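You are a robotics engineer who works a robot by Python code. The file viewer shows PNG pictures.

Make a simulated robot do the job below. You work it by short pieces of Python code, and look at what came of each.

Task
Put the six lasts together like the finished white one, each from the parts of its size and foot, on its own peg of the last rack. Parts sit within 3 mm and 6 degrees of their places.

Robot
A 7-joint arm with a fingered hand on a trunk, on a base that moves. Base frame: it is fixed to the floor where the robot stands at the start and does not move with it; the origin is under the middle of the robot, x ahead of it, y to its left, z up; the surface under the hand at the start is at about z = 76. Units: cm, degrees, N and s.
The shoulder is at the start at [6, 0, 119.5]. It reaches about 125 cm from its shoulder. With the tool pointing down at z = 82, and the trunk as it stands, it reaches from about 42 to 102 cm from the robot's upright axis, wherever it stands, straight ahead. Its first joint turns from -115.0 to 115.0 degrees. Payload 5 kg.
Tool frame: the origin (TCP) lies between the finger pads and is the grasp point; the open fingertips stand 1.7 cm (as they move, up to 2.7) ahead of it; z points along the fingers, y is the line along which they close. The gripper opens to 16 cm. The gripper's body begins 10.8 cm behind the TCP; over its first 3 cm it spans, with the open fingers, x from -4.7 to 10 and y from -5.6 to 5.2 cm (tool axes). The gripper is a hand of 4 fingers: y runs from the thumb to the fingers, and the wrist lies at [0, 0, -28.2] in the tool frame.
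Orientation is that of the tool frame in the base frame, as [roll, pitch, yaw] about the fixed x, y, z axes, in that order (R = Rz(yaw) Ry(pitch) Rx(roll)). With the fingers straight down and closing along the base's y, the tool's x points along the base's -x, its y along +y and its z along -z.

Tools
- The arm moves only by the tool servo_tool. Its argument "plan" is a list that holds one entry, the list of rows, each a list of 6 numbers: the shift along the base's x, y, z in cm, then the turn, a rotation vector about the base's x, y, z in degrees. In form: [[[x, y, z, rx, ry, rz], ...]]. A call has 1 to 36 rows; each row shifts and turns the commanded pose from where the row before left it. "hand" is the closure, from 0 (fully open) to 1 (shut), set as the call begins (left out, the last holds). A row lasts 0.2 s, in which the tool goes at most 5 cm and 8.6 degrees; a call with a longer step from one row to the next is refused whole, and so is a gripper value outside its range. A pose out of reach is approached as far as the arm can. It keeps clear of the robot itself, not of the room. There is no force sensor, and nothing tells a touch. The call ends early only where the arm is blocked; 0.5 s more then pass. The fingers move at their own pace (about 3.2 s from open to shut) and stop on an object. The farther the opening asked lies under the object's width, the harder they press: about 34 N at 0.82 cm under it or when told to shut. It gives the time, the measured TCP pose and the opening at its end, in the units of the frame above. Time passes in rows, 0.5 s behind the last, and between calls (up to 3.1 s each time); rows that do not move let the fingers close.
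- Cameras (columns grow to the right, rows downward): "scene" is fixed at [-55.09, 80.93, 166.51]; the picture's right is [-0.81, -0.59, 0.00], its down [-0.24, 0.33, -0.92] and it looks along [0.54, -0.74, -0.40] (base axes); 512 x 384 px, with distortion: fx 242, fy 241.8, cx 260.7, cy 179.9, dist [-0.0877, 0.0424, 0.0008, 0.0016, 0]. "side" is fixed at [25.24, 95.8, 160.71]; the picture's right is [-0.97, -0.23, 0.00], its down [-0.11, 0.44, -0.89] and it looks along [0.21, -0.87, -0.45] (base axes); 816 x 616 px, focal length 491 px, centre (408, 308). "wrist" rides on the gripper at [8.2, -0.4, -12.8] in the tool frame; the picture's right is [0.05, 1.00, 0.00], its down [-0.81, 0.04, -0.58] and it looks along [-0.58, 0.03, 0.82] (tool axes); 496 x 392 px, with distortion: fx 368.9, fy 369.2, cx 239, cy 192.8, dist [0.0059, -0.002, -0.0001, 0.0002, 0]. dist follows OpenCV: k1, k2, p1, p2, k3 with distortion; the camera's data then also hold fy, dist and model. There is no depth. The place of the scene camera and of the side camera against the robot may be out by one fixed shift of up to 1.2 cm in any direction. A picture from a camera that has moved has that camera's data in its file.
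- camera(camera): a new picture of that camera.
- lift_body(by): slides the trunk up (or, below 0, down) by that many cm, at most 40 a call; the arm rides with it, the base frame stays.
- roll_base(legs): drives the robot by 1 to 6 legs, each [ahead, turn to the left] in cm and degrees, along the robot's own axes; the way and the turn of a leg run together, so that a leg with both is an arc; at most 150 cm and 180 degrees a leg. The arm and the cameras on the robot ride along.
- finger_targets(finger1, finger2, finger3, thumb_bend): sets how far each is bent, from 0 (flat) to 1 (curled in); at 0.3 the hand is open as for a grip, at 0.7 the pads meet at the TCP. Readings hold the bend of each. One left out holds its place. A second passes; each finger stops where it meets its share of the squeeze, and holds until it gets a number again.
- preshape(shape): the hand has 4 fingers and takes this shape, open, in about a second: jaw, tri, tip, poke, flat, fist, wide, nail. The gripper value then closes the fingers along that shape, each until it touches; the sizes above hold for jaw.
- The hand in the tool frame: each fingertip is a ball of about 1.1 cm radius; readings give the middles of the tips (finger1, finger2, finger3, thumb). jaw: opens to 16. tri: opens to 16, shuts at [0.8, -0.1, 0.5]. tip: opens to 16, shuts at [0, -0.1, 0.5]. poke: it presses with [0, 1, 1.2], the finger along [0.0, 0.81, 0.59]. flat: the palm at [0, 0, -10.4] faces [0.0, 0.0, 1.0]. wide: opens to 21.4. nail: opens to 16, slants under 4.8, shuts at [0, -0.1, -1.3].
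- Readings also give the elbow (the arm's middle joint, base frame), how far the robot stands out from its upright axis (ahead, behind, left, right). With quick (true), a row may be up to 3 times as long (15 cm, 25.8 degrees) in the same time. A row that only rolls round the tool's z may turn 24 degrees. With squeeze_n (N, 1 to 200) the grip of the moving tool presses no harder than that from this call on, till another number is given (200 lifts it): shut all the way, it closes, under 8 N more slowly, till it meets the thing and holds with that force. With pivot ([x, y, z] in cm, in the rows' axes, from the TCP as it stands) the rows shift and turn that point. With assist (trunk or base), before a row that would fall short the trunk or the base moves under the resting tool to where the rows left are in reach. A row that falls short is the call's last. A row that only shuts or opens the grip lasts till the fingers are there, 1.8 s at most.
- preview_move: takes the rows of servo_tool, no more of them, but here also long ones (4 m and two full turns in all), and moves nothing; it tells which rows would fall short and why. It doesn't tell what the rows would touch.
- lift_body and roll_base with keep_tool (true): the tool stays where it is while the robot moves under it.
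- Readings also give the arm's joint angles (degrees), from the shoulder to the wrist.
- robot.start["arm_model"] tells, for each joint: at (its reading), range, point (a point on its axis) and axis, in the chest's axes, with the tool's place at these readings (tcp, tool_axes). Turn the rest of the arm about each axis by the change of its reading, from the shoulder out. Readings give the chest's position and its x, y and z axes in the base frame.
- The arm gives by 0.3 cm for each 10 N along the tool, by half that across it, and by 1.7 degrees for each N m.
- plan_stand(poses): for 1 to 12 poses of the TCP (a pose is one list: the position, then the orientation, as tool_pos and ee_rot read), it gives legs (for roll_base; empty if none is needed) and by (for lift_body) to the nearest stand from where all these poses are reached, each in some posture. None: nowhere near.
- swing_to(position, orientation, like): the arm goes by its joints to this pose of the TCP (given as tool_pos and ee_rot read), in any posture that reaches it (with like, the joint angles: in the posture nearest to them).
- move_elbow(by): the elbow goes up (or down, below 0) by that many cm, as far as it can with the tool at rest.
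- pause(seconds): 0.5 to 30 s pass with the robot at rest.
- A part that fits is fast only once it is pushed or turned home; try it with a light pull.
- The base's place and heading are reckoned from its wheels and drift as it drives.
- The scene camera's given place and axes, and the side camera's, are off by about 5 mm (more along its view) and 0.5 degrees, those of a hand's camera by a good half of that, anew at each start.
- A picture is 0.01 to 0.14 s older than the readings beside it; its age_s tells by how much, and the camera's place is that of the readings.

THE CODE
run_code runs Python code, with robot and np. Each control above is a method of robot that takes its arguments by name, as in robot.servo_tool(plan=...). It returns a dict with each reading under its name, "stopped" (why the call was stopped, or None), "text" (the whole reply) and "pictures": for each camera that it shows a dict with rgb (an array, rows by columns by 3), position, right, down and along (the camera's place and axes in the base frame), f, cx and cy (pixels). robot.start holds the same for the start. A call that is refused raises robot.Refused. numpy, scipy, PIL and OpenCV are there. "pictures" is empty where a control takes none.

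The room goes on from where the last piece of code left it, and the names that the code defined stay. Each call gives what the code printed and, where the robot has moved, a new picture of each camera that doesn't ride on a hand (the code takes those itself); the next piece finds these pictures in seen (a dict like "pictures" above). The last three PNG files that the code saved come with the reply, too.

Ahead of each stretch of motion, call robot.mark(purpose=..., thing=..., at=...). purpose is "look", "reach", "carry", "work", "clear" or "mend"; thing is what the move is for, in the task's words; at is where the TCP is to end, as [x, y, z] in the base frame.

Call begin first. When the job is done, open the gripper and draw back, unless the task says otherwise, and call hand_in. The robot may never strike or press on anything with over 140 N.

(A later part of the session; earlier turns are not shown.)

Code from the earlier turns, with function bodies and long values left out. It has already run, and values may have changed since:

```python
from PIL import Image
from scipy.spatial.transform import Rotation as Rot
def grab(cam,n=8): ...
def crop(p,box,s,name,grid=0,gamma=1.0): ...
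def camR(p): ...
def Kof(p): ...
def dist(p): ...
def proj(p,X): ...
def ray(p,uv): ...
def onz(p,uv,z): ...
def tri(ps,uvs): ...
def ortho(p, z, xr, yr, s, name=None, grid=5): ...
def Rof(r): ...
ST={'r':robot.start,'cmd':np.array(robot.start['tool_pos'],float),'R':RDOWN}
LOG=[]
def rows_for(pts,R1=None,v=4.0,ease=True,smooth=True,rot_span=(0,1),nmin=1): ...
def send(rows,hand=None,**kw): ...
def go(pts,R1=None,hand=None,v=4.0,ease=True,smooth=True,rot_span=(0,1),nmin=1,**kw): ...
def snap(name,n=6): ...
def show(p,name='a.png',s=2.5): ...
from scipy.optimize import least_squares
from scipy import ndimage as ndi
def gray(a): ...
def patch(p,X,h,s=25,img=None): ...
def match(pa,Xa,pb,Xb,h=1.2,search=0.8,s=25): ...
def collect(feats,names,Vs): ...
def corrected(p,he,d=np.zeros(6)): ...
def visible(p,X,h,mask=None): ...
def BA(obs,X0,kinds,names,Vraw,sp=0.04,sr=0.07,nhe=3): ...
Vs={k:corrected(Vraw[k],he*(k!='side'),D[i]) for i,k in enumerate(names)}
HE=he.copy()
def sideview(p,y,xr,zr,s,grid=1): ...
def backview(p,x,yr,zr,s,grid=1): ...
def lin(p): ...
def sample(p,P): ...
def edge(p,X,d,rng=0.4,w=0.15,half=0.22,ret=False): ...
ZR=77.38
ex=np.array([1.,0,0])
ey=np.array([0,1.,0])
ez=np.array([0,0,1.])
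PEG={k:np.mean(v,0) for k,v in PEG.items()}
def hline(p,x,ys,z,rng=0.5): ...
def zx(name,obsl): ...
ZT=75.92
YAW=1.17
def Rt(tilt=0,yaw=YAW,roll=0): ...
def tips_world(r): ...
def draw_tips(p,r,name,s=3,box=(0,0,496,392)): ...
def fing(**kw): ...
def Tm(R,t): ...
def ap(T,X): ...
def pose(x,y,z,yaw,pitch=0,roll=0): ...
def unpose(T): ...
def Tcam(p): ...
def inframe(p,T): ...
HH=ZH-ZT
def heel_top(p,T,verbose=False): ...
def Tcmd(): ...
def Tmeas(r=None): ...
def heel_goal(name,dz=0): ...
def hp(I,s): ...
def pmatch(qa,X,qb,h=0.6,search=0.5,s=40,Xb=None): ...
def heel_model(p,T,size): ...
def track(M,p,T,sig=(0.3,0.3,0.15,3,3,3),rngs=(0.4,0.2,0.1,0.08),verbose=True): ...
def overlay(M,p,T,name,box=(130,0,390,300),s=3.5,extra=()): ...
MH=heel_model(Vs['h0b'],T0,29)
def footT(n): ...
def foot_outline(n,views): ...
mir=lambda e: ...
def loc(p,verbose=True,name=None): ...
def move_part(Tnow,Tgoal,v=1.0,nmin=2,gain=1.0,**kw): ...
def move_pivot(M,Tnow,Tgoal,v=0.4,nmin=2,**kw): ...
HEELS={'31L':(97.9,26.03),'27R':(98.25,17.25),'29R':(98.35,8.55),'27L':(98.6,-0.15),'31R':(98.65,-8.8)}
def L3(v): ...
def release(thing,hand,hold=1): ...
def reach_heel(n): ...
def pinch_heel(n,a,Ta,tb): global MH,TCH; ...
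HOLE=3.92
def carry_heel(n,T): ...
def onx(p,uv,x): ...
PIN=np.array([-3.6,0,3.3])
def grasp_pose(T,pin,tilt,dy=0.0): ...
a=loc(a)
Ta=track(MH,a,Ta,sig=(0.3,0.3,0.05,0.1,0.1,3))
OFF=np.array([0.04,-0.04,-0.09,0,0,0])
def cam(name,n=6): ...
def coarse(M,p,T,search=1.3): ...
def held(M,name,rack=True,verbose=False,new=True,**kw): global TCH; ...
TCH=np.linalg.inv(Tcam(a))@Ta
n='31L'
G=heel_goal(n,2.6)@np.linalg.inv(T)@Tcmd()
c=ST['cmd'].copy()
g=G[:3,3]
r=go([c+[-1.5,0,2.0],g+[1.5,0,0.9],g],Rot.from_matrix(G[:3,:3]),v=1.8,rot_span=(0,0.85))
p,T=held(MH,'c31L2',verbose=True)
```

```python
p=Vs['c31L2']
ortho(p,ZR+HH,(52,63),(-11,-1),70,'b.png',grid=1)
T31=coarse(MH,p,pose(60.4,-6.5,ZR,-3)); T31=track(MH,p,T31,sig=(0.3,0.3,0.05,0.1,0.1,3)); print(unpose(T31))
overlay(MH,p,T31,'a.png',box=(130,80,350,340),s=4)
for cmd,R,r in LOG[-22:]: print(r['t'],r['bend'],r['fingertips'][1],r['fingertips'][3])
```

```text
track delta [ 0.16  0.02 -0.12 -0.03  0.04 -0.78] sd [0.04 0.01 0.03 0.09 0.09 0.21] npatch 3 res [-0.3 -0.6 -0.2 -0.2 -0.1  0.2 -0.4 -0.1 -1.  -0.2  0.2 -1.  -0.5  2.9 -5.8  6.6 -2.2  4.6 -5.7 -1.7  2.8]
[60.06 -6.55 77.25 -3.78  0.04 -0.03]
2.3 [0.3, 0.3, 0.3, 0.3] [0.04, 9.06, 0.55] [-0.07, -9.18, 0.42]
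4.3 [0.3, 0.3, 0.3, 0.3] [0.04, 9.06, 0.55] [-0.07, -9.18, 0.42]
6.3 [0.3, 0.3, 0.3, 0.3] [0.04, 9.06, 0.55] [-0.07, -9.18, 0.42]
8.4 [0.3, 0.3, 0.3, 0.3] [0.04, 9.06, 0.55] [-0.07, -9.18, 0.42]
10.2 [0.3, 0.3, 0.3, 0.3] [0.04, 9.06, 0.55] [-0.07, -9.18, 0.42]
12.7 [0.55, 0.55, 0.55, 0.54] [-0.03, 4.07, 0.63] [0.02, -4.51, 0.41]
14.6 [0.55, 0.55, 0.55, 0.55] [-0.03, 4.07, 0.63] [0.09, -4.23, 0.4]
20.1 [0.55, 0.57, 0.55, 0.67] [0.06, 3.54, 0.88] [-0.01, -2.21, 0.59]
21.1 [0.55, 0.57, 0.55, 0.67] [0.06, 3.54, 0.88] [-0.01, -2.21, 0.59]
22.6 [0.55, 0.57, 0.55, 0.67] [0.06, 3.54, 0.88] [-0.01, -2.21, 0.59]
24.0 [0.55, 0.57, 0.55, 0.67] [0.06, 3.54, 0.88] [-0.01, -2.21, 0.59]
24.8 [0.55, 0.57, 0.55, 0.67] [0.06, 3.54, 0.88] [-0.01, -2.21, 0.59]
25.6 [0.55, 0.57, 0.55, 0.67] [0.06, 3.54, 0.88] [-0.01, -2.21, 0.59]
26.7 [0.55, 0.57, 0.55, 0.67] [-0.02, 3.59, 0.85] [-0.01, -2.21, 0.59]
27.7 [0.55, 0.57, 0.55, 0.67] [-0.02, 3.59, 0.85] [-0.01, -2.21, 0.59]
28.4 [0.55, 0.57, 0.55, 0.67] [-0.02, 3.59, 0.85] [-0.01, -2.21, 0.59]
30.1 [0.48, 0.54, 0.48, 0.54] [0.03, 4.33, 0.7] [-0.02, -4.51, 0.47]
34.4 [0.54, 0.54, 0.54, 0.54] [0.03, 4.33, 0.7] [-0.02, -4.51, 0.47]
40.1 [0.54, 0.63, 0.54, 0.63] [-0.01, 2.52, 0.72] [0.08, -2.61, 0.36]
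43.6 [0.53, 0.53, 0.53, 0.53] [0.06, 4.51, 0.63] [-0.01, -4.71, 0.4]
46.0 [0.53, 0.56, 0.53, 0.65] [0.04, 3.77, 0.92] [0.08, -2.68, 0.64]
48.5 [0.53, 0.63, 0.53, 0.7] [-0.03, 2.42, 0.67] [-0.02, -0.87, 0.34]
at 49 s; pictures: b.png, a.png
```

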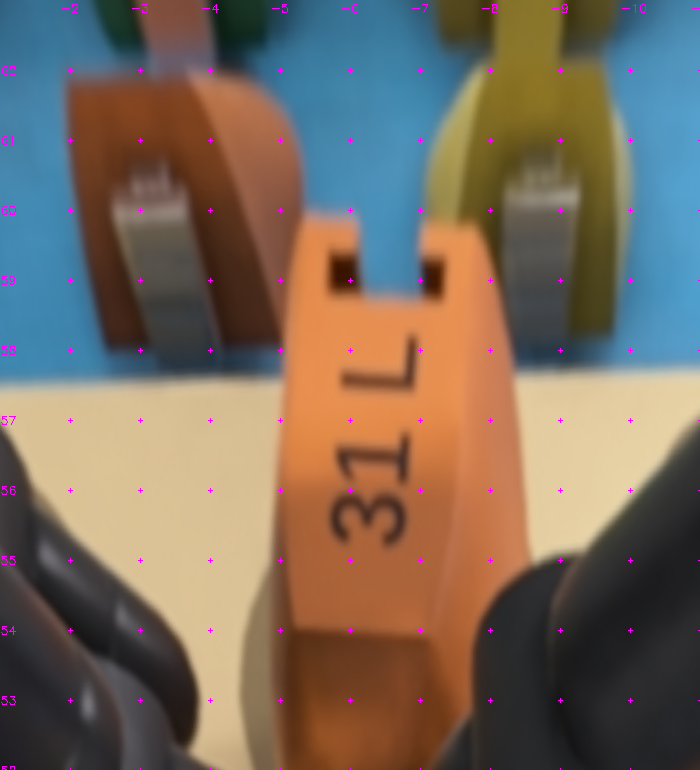

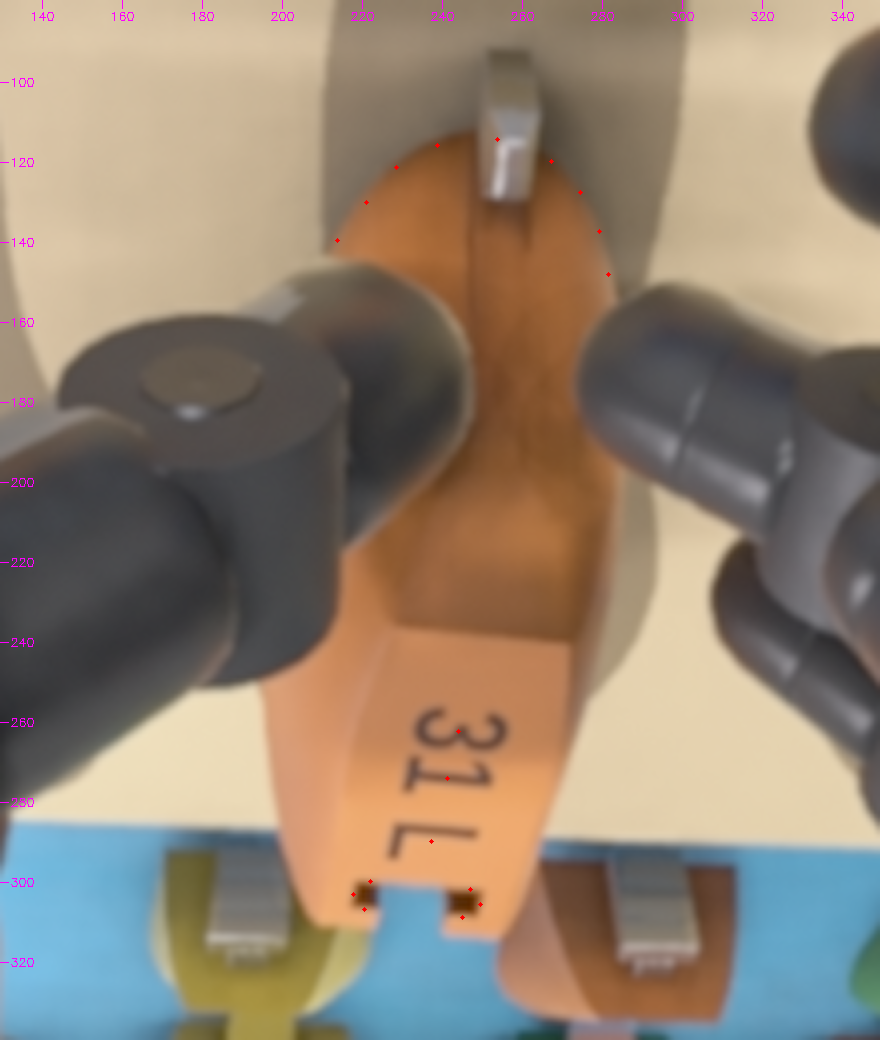

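```python
T31=pose(59.9,-6.53,ZR,-3.8)
PIN=np.array([-3.4,0,3.2]); MH['pivot']=PIN.copy()
g,R=grasp_pose(T31,PIN,6,0.1); g=g+[-0.12,0.08,0]
robot.mark(purpose='mend',thing='heel 31 L',at=L3(g))
r=robot.preshape(shape='tip'); ST['r']=r; print(r['bend'],r['fingertips'],r['grip_width'])
r=go([g],R,hand=0.55,v=0.9,squeeze_n=25); print(r['fingertips'])
a=cam('a31L3'); a=loc(a); Ta=coarse(MH,a,T31); Ta=track(MH,a,Ta,sig=(0.3,0.3,0.05,0.1,0.1,3)); print(unpose(Ta),'in tool',ap(np.linalg.inv(Tmeas()),ap(Ta,PIN)))
overlay(MH,a,Ta,'a.png',box=(0,0,496,392),s=2.5);
```

```text
[0.08, 0.3, 0.08, 0.3] [[3.03, 11.87, -0.97], [0.01, 8.95, 0.7], [-3.02, 11.85, -0.91], [-0.04, -8.96, 0.58]] 16.0
t 51.9 pos [56.45, -6.23, 81.18] err [ 0.12 -0.11  0.  ] rerr [-0.1   0.01  0.29] w 7.14 bend [0.01, 0.52, 0.01, 0.52]  
[[2.97, 12.49, -1.52], [-0.01, 4.58, 0.66], [-2.96, 12.48, -1.48], [0.01, -4.94, 0.39]]
loc 28 [-0.    0.04  0.03  0.11  0.01 -0.08] rms px 0.11
track delta [ 0.29  0.01 -0.23 -0.   -0.15 -0.21] sd [0.02 0.01 0.02 0.09 0.11 0.17] npatch 3 res [-0.1  0.8  0.   0.4 -0.1  0.1  0.5 -0.2 -0.1  0.4  0.9 -1.1  2.8  4.5 -2.6 -8.9  2.5 -7.3 -4.3  2.8  5.2]
[60.21 -6.58 77.16 -4.01 -0.15 -0.  ] in tool [-0.28 -0.09  0.87]
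at 52 s; pictures: scene, side, a.png
```

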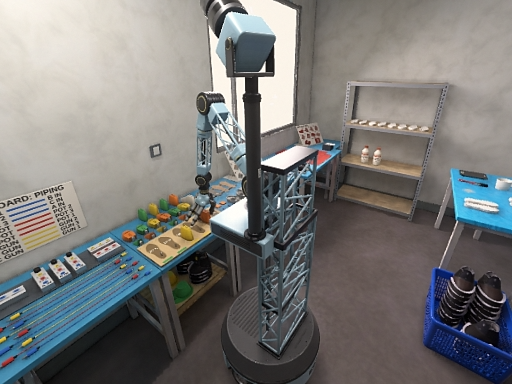

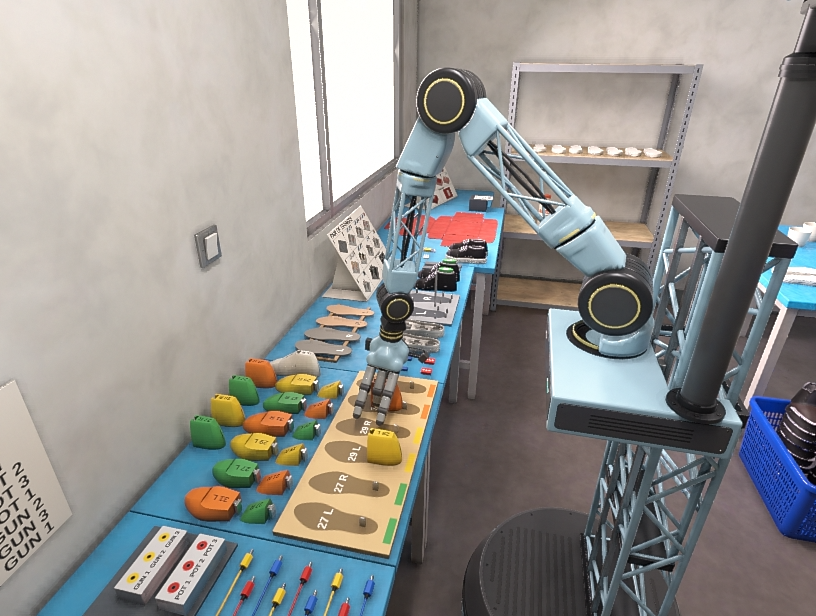

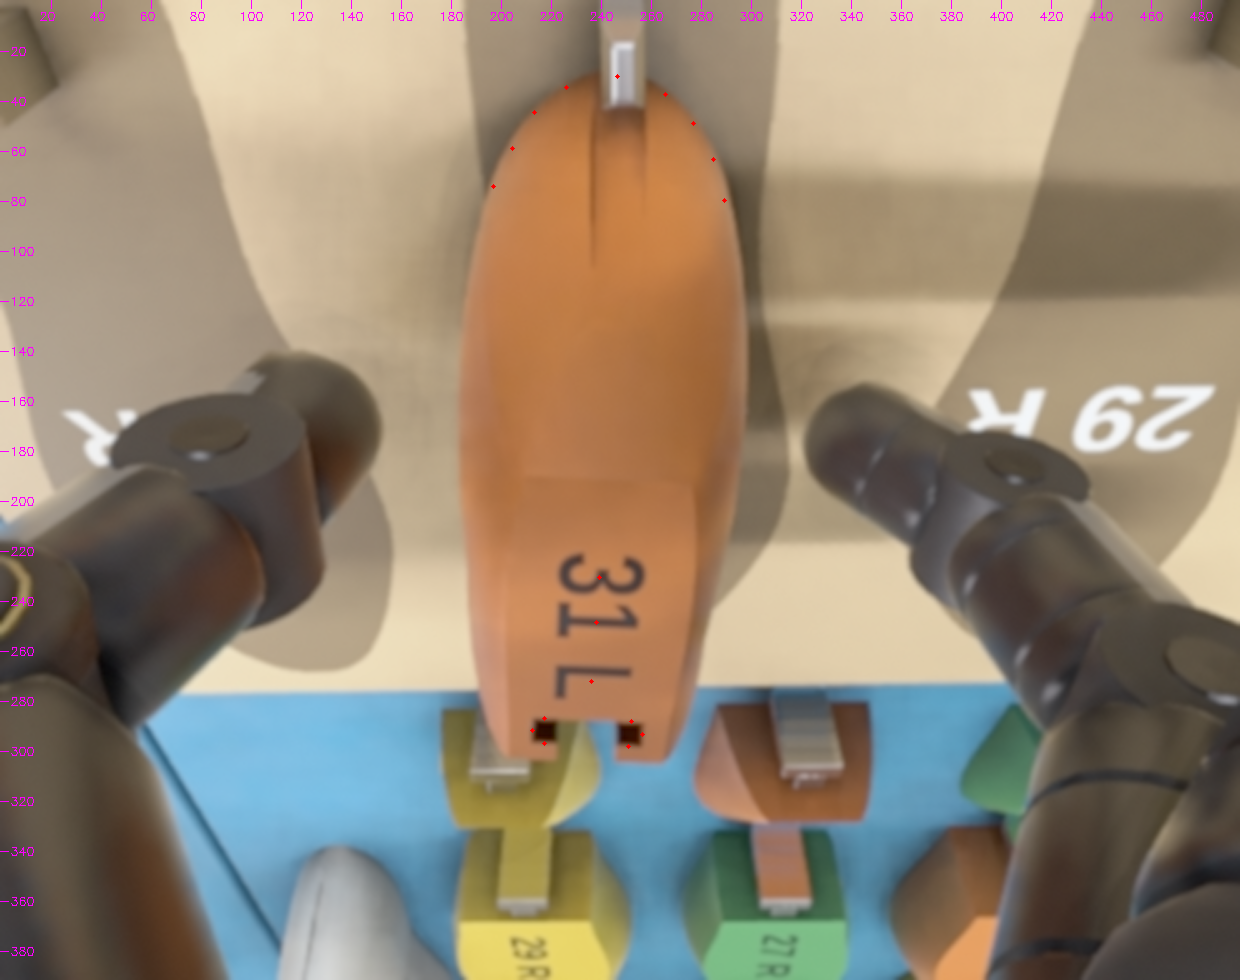

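```python
q=corrected(Vs['a31L'],np.zeros(3),np.array([0,0,-0.21,0,0,0])); Tq=heel_top(q,pose(97.6,26.03,ZT,YAW))
MH=heel_model(q,Tq,31); MH['coarse']=(np.array([-3.2,0,HH]),1.1); MH['pivot']=PIN.copy(); print(np.array([e[0] for e in MH['edges']]).T)
Ta=coarse(MH,a,T31); Ta=track(MH,a,Ta,sig=(0.3,0.3,0.1,0.1,0.1,3)); print(unpose(Ta))
TCH=np.linalg.inv(Tcam(a))@Ta
r=send([[0]*6],hand=1.0); print(r['fingertips'])
p,T=held(MH,'b31L4')
r=go([ST['cmd']+[0.15,0,2.8]],v=1.0); print(r['fingertips'])
p,T=held(MH,'b31L5')
overlay(MH,p,T,'a.png',box=(0,0,496,392),s=2.5);
```

```text
[[-1.12 -1.12 -0.47 -0.47 -0.8  -0.8  -6.41 -7.06 -7.61 -7.97 -8.13 -7.95 -7.58 -7.07 -6.41]
 [ 0.66 -0.66  0.66 -0.66  0.83 -0.83 -1.88 -1.56 -1.19 -0.7   0.    0.7   1.16  1.58  1.89]
 [ 7.68  7.68  7.68  7.68  7.68  7.68  0.8   0.8   0.8   0.8   0.8   0.8   0.8   0.8   0.8 ]]
track delta [ 0.04  0.   -0.03 -0.01 -0.08 -0.23] sd [0.01 0.01 0.01 0.08 0.08 0.15] npatch 3 res [  0.1   0.5   0.    0.2  -0.2   0.    0.5  -0.2  -0.1   0.3   0.8  -0.9   2.7   2.6  -5.7 -11.2   0.3   4.5  -4.3  -0.6   3.9]
[59.9  -6.57 77.36 -4.03 -0.08 -0.01]
t 54.0 pos [56.57, -6.21, 81.07] err [ 0.24 -0.09 -0.11] rerr [-0.1   0.01  0.29] w 4.09 bend [0.13, 0.6, 0.13, 0.6]  
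[[3.03, 11.26, -0.41], [0.09, 3.03, 0.62], [-3.06, 11.19, -0.41], [0.04, -3.28, 0.44]]
loc 25 [ 0.   -0.06  0.13  0.09 -0.02 -0.01] rms px 0.12
part [59.85 -6.63 77.38 -4.1  -0.16 -0.01] in-hand change [-0.1  -0.05  0.08] [-0.06 -0.01  0.06]
t 55.2 pos [56.6, -6.21, 83.89] err [ 0.12 -0.09 -0.09] rerr [-0.11 -0.09  0.29] w 4.09 bend [0.27, 0.6, 0.27, 0.6]  
[[2.99, 9.54, 0.54], [0.09, 3.03, 0.62], [-3.04, 9.56, 0.46], [0.04, -3.28, 0.44]]
loc 37 [-0.05  0.06 -0.05  0.02  0.13  0.02] rms px 0.21
part [59.94 -6.58 80.26 -4.03 -0.5   0.16] in-hand change [-0.02  0.01  0.01] [ 0.04 -0.39  0.15]
at 55 s; pictures: scene, side, a.png
```

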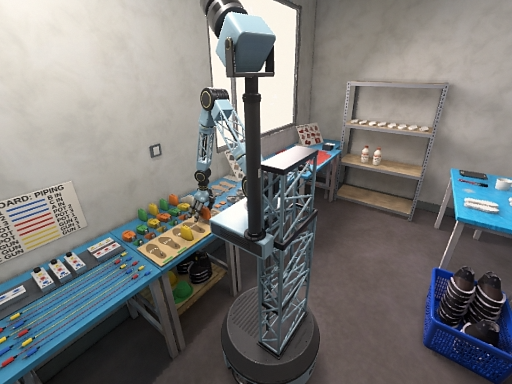

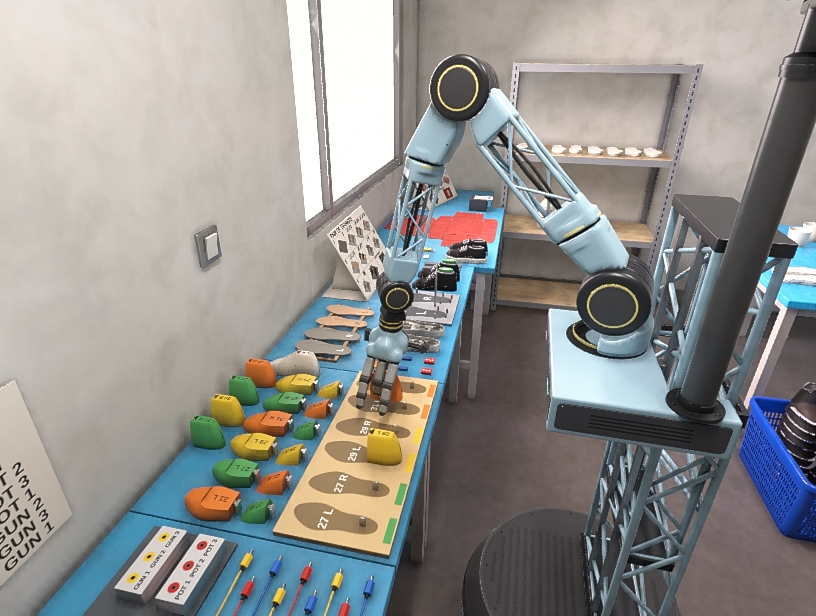

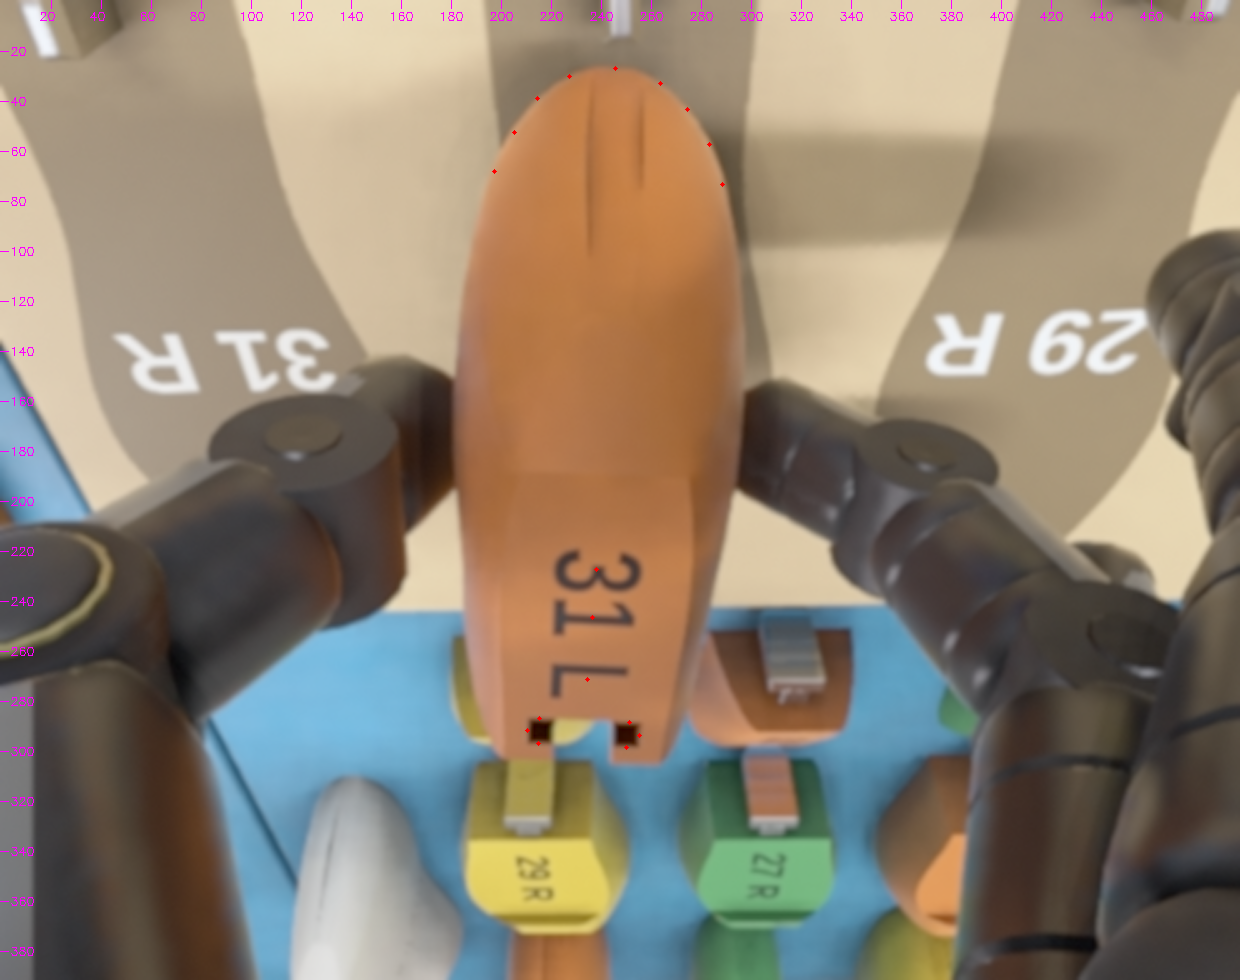

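```python
for k in ['rel29L','h0g','h0i']:
    q=Vs[k] if k!='rel29L' else loc(Vs[k])
    Tq=heel_top(q,pose(54.8,13.14,ZR,YAW)); qq=inframe(q,Tq)
    print(k,'peg in heel frame',ap(np.linalg.inv(Tq),PEG['29L']),'rear',edge(qq,[-7.6,0,0.8],ex,0.3,0.1,0.13),'label',[round(edge(qq,[x,0,HH],ex,0.15,0.2,0.1)[0],2) for x in (-5.5,)])
for k,x in [('h0a',97.6),('p6',97.74),('p5',97.8)]:
    q=Vs[k]; Tq=heel_top(q,pose(x,34.68,ZT,YAW)); qq=inframe(q,Tq); print(k,'rear',edge(qq,[-7.7,0.3,0.8],ex,0.3,0.1,0.13),[round(edge(qq,[x,0,HH],ex,0.15,0.2,0.1)[0],2) for x in (-5.5,)])
```

```text
loc 48 [ 0.07 -0.12 -0.11  0.03  0.04 -0.03] rms px 0.19
rel29L peg in heel frame [-3.79 -0.01  2.17] rear [-7.74  0.    0.8 ] label [np.float64(-5.51)]
h0g peg in heel frame [-3.8  -0.01  2.17] rear [-7.74  0.    0.8 ] label [np.float64(-5.5)]
h0i peg in heel frame [-3.79 -0.02  2.17] rear [-7.74  0.    0.8 ] label [np.float64(-5.51)]
h0a rear [-7.76  0.3   0.8 ] [np.float64(-5.54)]
p6 rear [-7.77  0.3   0.8 ] [np.float64(-5.55)]
p5 rear [-7.87  0.3   0.8 ] [np.float64(-5.6)]
at 55 s; pictures: none, as the robot has not moved
```

```python
def set_hole(size):
    global HOLE
    rear=-min(e[0][0] for e in MH['edges']); k=(size-29)/2
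    a_,b_=rear-(3.95+0.56*k),3.79-0.11*k; HOLE=0.6*a_+0.4*b_; print('HOLE by rear %.2f by front %.2f'%(a_,b_))
set_hole(31); n='31L'
G=heel_goal(n,2.55)@np.linalg.inv(T)@Tcmd(); c=ST['cmd'].copy(); g=G[:3,3]
robot.mark(purpose='carry',thing='heel 31 L',at=L3(g-[0,0,2.55]))
r=go([g+[0.8,0,0.4],g],Rot.from_matrix(G[:3,:3]),v=1.3); print(r['fingertips'])
p,T=held(MH,'c31L3',verbose=True); print('hole-peg',ap(T,[-HOLE,0,0])-PEG[n])
overlay(MH,p,T,'a.png',box=(0,0,496,392),s=2.5);
```

```text
HOLE by rear 3.62 by front 3.68
t 56.9 pos [51.67, -5.7, 83.47] err [ 0.16  0.   -0.21] rerr [ 0.06 -0.1  -0.2 ] w 4.09 bend [0.27, 0.6, 0.27, 0.6]  
[[3.05, 9.45, 0.56], [0.09, 3.03, 0.62], [-3.04, 9.56, 0.46], [0.04, -3.28, 0.44]]
loc 52 [ 0.06 -0.04 -0.03  0.07  0.04  0.02] rms px 0.22
track delta [ 0.  0. -0.  0. -0. -0.] sd [0.01 0.01 0.01 0.11 0.11 0.15] npatch 3 res [-0.  -0.  -0.1  0.2  0.2  0.2  0.3 -0.3 -0.2  0.1  0.2 -0.   3.2  3.8 -0.9 -0.3 -0.9 -1.1  0.4  0.9  3.2]
part [54.92 -5.77 79.82  0.91 -0.11  0.21] in-hand change [-0.01 -0.    0.  ] [ 0.01 -0.05 -0.01]
hole-peg [-0.04  0.11  0.26]
at 57 s; pictures: scene, side, a.png
```

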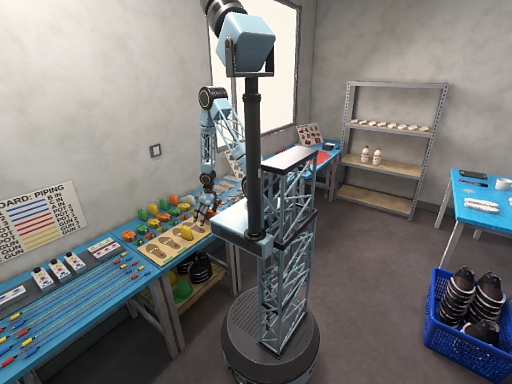

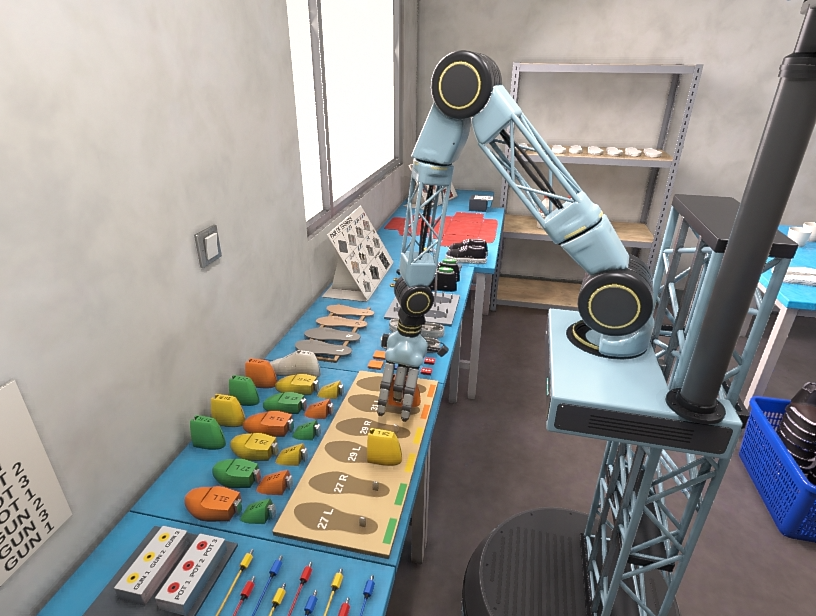

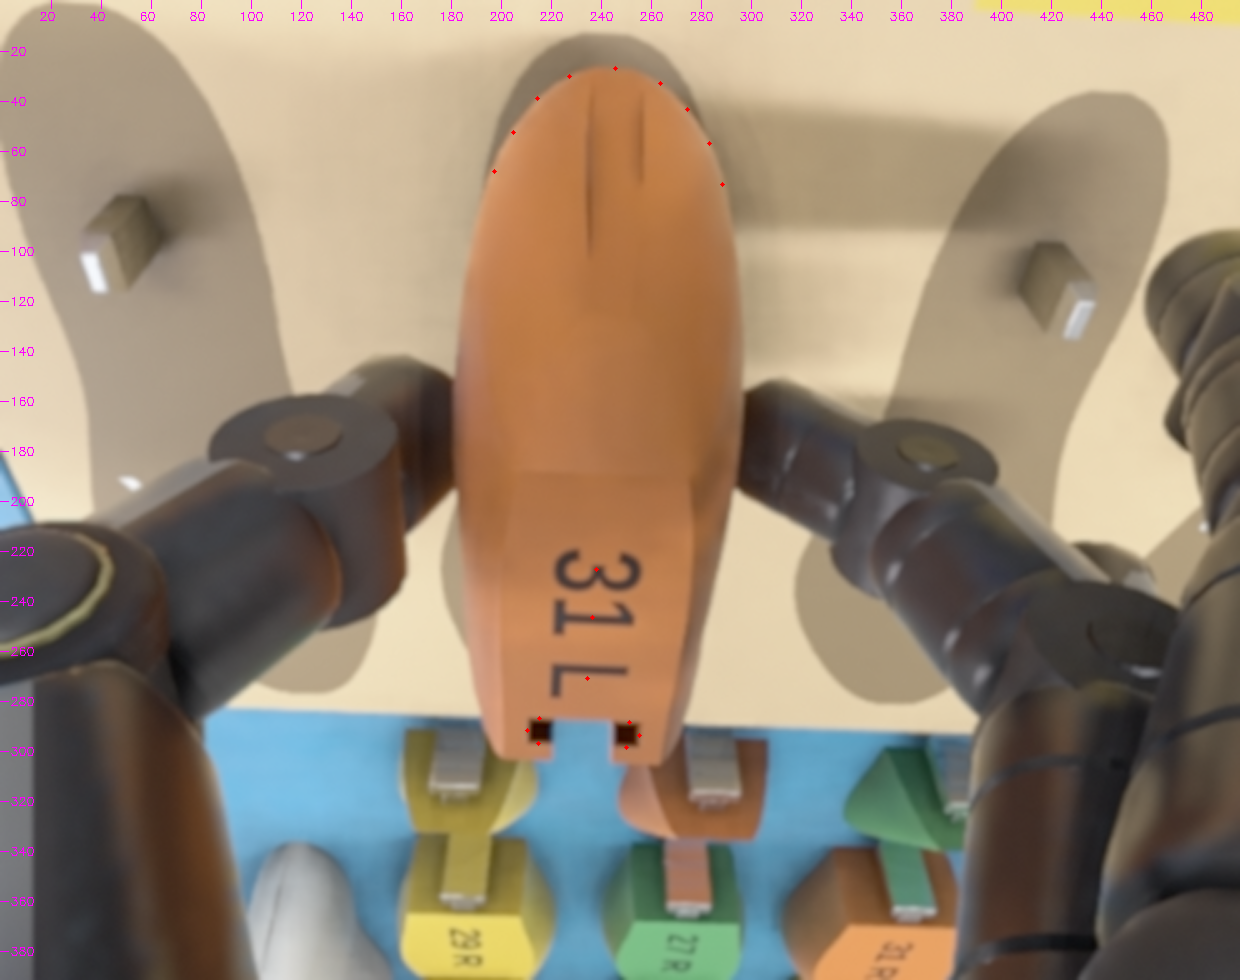

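```python
def lower(Tnow,Tgoal,pt,step=0.35,first=0.05,rot=True,**kw):
    """first row takes out the sideways error (and the turn), the rest go straight down"""
    G=Tgoal@np.linalg.inv(Tnow)@Tcmd()
    d=(G[:3,3]-ST['cmd']) if rot else ap(Tgoal,pt)-ap(Tnow,pt)
    rv=(Rot.from_matrix(G[:3,:3])*ST['R'].inv()).as_rotvec(degrees=True) if rot else np.zeros(3)
    n=max(1,int(np.ceil((-d[2]-first)/step))); print('shift',d,'turn',rv)
    return send([[d[0],d[1],-first,*rv]]+[[0,0,(d[2]+first)/n,0,0,0]]*n,**kw)
r=lower(T,heel_goal(n,1.3),PIN)
p,T=held(MH,'d31L'); print('hole-peg',ap(T,[-HOLE,0,0])-PEG[n])
```

```text
shift [ 0.04 -0.09 -1.13] turn [-0.21  0.1   0.26]
t 58.3 pos [51.56, -5.81, 82.33] err [ 0.01 -0.02 -0.22] rerr [ 0.27 -0.2   0.03] w 4.08 bend [0.27, 0.6, 0.27, 0.6]  
loc 43 [ 0.04 -0.08  0.04  0.06 -0.    0.09] rms px 0.19
part [54.55 -5.86 78.89  1.61  0.86  0.77] in-hand change [-0.37  0.03  0.24] [0.21 1.02 0.42]
hole-peg [-0.41 -0.03 -0.6 ]
at 58 s; pictures: scene, side
```

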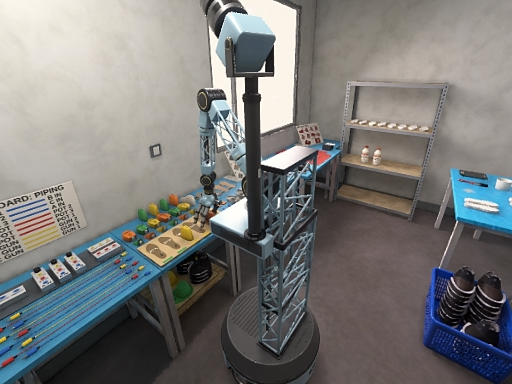

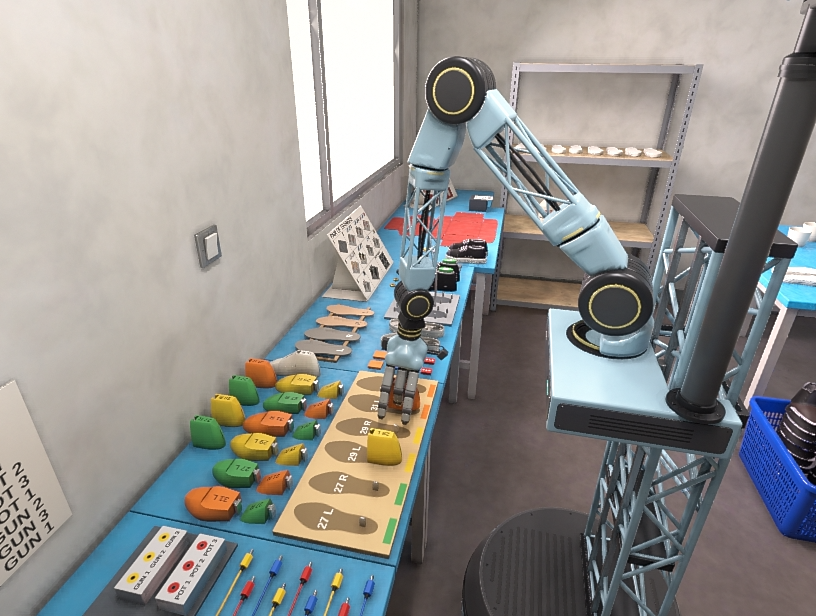

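```python
T2=track(MH,p,T,verbose=True,rngs=(0.1,0.08))
a_=overlay(MH,Vs['c31L3'],Tcam(Vs['c31L3'])@TCH,'a.png',box=(160,0,320,330),s=3.5); b_=overlay(MH,p,T,'a.png',box=(160,0,320,330),s=3.5)
Image.fromarray(np.hstack([a_,b_])).save('a.png')
```

```text
track delta [-0.    0.    0.    0.    0.    0.01] sd [0.01 0.01 0.01 0.12 0.11 0.18] npatch 3 res [ 0.1 -0.4 -0.5  0.4 -0.1  0.7  0.4  0.2  0.1  0.7 -3.   0.7 -8.9  0.6  1.2  1.9 -3.3  0.   0.3 -2.9  3.5]
at 58 s; pictures: a.png
```

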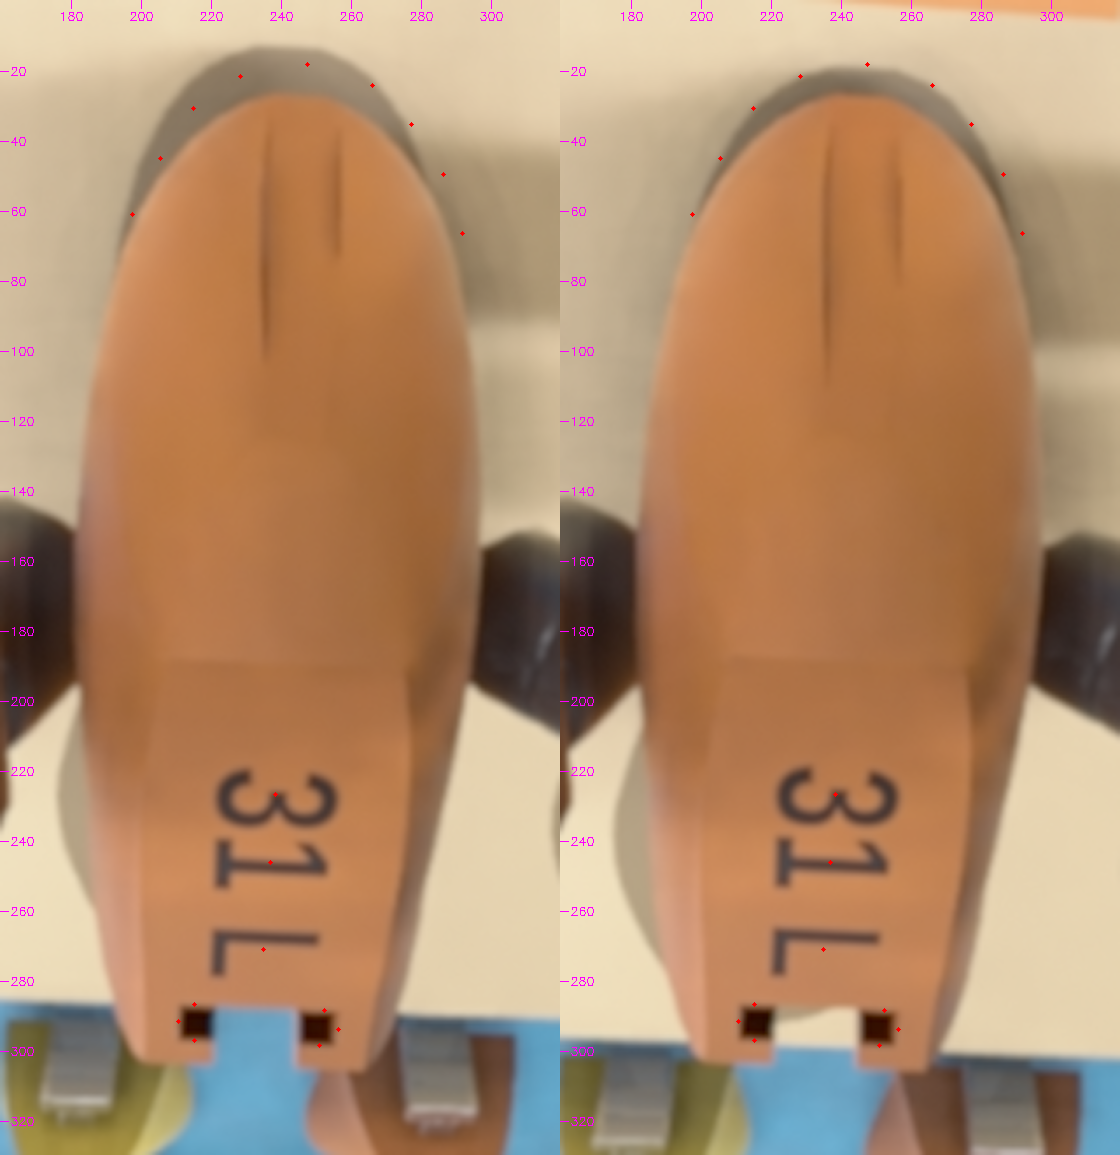

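```python
def edge(p,X,d,rng=0.4,w=0.15,half=0.22,ret=False,chroma=False):
    X=np.array(X,float); d=np.array(d,float); d/=np.linalg.norm(d)
    n=np.cross(d,[0,0,1.]); n=n/np.linalg.norm(n) if np.linalg.norm(n)>1e-6 else np.array([0,1.,0])
    t=np.arange(-rng-half,rng+half+1e-6,0.01); ws=np.linspace(-w,w,7)
    I=sample(p,X+t[:,None,None]*d+ws[None,:,None]*n).mean(1)
    g=np.gradient(I,axis=0); h=int(half/0.01)
    if chroma:   # d points outward; null the background's colour
        o=I[-1]/np.linalg.norm(I[-1]); u=I[0]-(I[0]@o)*o; u=-u/np.linalg.norm(u); gp=g@u; m=gp; i=h+np.argmax(gp[h:-h])
    else:
        m=np.linalg.norm(g,axis=1); i=h+np.argmax(m[h:-h]); u=g[i]/m[i]; gp=g@u
    seg=np.clip(gp[i-h:i+h+1]-0.3*gp[i],0,None)
    lab,_=ndi.label(seg>0); seg=seg*(lab==lab[h])
    c=(seg*t[i-h:i+h+1]).sum()/(seg.sum()+1e-12)
    return (X+c*d,m[i]) if ret else X+c*d
def heel_model(p,T,size):
    q=inframe(p,T); E=[]
    for X,d in [([-1.12,.66,HH],ex),([-1.12,-.66,HH],ex),([-.47,.66,HH],ex),([-.47,-.66,HH],ex),([-.8,.825,HH],ey),([-.8,-.825,HH],ey)]:
        E.append((edge(q,X,d,0.08,0.06,0.13),d,0.06,0.13,False))
    Lh={27:7.3,29:7.74,31:8.18}[size]; a=3.2; b={27:1.9,29:2.05,31:2.2}[size]
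    for th in [-65,-50,-35,-20,0,20,35,50,65]:
        t=np.radians(th); X=np.array([-Lh+a-a*np.cos(t),b*np.sin(t),0.8]); d=np.array([-np.cos(t)/a,np.sin(t)/b,0]); d/=np.linalg.norm(d)
        X=edge(q,X,d,0.25,0.05,0.13,chroma=True); E.append((X,d,0.05,0.13,True))
    return dict(ref=q,edges=E,patches=[(np.array([x,0,HH]),0.62) for x in (-4.3,-3.4,-2.1)],pivot=PIN.copy(),coarse=(np.array([-3.2,0,HH]),1.1))
def track(M,p,T,sig=(0.2,0.3,0.15,3,3,3),rngs=(0.4,0.2,0.1,0.08),verbose=True):
    T00=T.copy(); pv=M['pivot']; x=np.zeros(6)
    mk=lambda x: T00@Tm(np.eye(3),pv+x[:3])@Tm(Rot.from_rotvec(x[3:],degrees=True),np.zeros(3))@Tm(np.eye(3),-pv)
    for it,rg in enumerate(rngs):
        T=mk(x); q=inframe(p,T); O=[];Q=[]
        for X,h in M['patches']:
            m=pmatch(M['ref'],X,q,h,max(rg,0.15)+0.15*(it==0))
            if m and m[1]>0.7: Q.append((X,m[0]))
        for X,d,w,half,ch in M['edges']:
            if rg>0.2 and not ch and Q: continue
            e=edge(q,X,d,rg,w,half,chroma=ch); u=proj(q,e); tg=proj(q,e+0.05*np.cross(d,ez if abs(d[2])<0.9 else ex))-u; n=np.array([-tg[1],tg[0]]); n/=np.linalg.norm(n)
            O.append((X,u,n/(0.45 if ch else 0.3)))
        def f(x):
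            T=mk(x); r=[(proj(p,ap(T,X))-u)/0.2 for X,u in Q]
            if O: r.append(((proj(p,ap(T,np.array([o[0] for o in O])))-np.array([o[1] for o in O]))*np.array([o[2] for o in O])).sum(1))
            return np.r_[np.concatenate(r),x/np.array(sig)]
        s=least_squares(f,x,loss='soft_l1',f_scale=1.5); x=s.x
    M['fit']=(len(Q),float(np.median(np.abs(s.fun[:-6]))))
    if verbose: print('track delta',x,'sd',np.sqrt(np.diag(np.linalg.inv(s.jac.T@s.jac))),'npatch',len(Q),'res',np.round(s.fun[:-6],1))
    return mk(x)
q=corrected(Vs['a31L'],np.zeros(3),np.array([0,0,-0.21,0,0,0])); Tq=heel_top(q,pose(97.6,26.03,ZT,YAW)); MH=heel_model(q,Tq,31)
TCH=np.linalg.inv(Tcam(Vs['a31L3']))@Ta
p,T=held(MH,'c31L3',new=False,verbose=True)
p,T=held(MH,'d31L',new=False,verbose=True); set_hole(31); print('hole-peg',ap(T,[-HOLE,0,0])-PEG[n])
```

```text
track delta [ 0.    0.    0.   -0.   -0.01  0.01] sd [0.01 0.01 0.01 0.11 0.11 0.15] npatch 3 res [ 0.  -0.2 -0.2  0.2  0.   0.2  0.6 -0.4  0.1  0.1 -0.2  0.2 -1.   0.1  2.5  0.5 -3.6  0.   0.4  0.2 -0.2]
part [54.83 -5.79 79.85  0.95  0.15  0.05] in-hand change [-0.19 -0.11  0.11] [ 0.11 -0.2  -0.06]
track delta [ 0.    0.   -0.    0.   -0.    0.01] sd [0.01 0.01 0.01 0.11 0.11 0.15] npatch 3 res [ 0.1 -0.1 -0.2  0.2 -0.1  0.2  0.6 -0.2  0.1  0.1 -0.5  0.3 -1.3  0.4  2.1  0.3 -3.7  0.   0.5  0.9 -0.8]
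part [54.92 -5.93 78.76  1.37 -0.19  0.29] in-hand change [ 0.01  0.01 -0.01] [-0.06 -0.28  0.09]
HOLE by rear 3.60 by front 3.68
hole-peg [-0.04 -0.08 -0.8 ]
at 58 s; pictures: none, as the robot has not moved
```

```python
def seat(T,goal,M,thing,over=0.18,step=0.45):
    d=ap(goal,M['pivot'])-ap(T,M['pivot'])-[0,0,over]
    robot.mark(purpose='work',thing=thing,at=L3(ST['cmd']+d+[0,0,over]))
    return lower(T,goal@pose(0,0,-over,0),M['pivot'],step=step,first=0.2,rot=False)
r=seat(T,heel_goal(n,0),MH,'heel 31 L')
p,T=held(MH,'e31L'); print('hole-peg',ap(T,[-HOLE,0,0])-PEG[n])
```

```text
shift [ 0.05  0.09 -1.55] turn [0. 0. 0.]
t 59.3 pos [51.74, -5.79, 81.09] err [ 0.14 -0.09  0.09] rerr [ 0.27 -0.2   0.03] w 4.09 bend [0.27, 0.6, 0.27, 0.6]  
loc 33 [ 0.05 -0.01  0.    0.03  0.08  0.1 ] rms px 0.21
part [54.97 -5.88 77.42  1.41  0.18 -0.07] in-hand change [0.02 0.01 0.  ] [ 0.06  0.35 -0.21]
hole-peg [ 0.01 -0.03 -2.12]
at 59 s; pictures: scene, side
```

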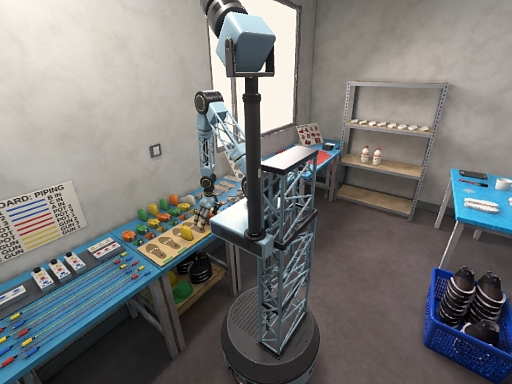

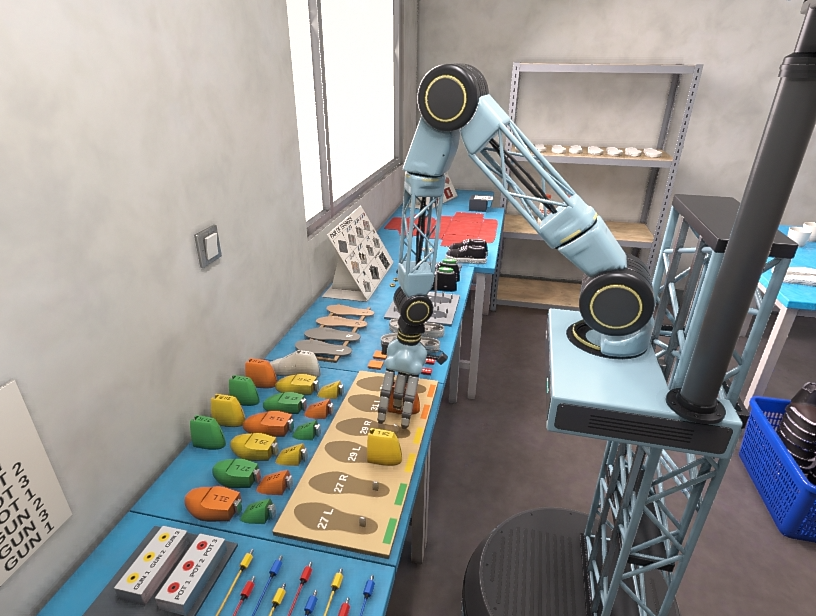

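```python
def reach_heel(n,hand=None):
    x,y=HEELS[n]; T0=pose(x-0.15,y,ZT,YAW); g,R=grasp_pose(T0,PIN,6,0.12); g=g+[-0.15,0,0]; c=ST['cmd'].copy()
    robot.mark(purpose='reach',thing='heel %s %s'%(n[:2],n[2]),at=L3(g))
    r=go([c+[0.3,0,4],c+[4,0,7.5],g+[-7,0,8.3],g+[-0.4,0,5],g],R,hand=hand,v=3.8,rot_span=(0.15,0.8))
    a=cam('a'+n); T=heel_top(a,T0); print('heel',unpose(T),'in tool',ap(np.linalg.inv(Tmeas()),ap(T,PIN)))
    return a,T
release('heel 31 L',0.6); print(ST['r']['fingertips'])
cam('rel31L')
a,Ta=reach_heel('27R')
MH=heel_model(a,Ta,27); set_hole(27)
overlay(MH,a,Ta,'a.png',box=(0,0,496,392),s=2.5);
```

```text
t 61.0 pos [51.8, -5.82, 80.94] err [ 0.2  -0.12 -0.06] rerr [ 0.27 -0.2   0.03] w 6.43 bend [0.03, 0.54, 0.01, 0.54]  
[[2.99, 12.2, -1.2], [0.02, 4.23, 0.57], [-2.95, 12.52, -1.57], [-0.01, -4.47, 0.36]]
t 65.3 pos [94.75, 17.42, 79.78] err [0.26 0.12 0.06] rerr [ 0.   -0.2  -0.17] w 6.44 bend [0.03, 0.54, 0.01, 0.54]  
heel [98.04 17.35 75.92  1.17  0.    0.  ] in tool [ 0.18 -0.14  0.64]
HOLE by rear 3.93 by front 3.90
at 65 s; pictures: scene, side, a.png
```

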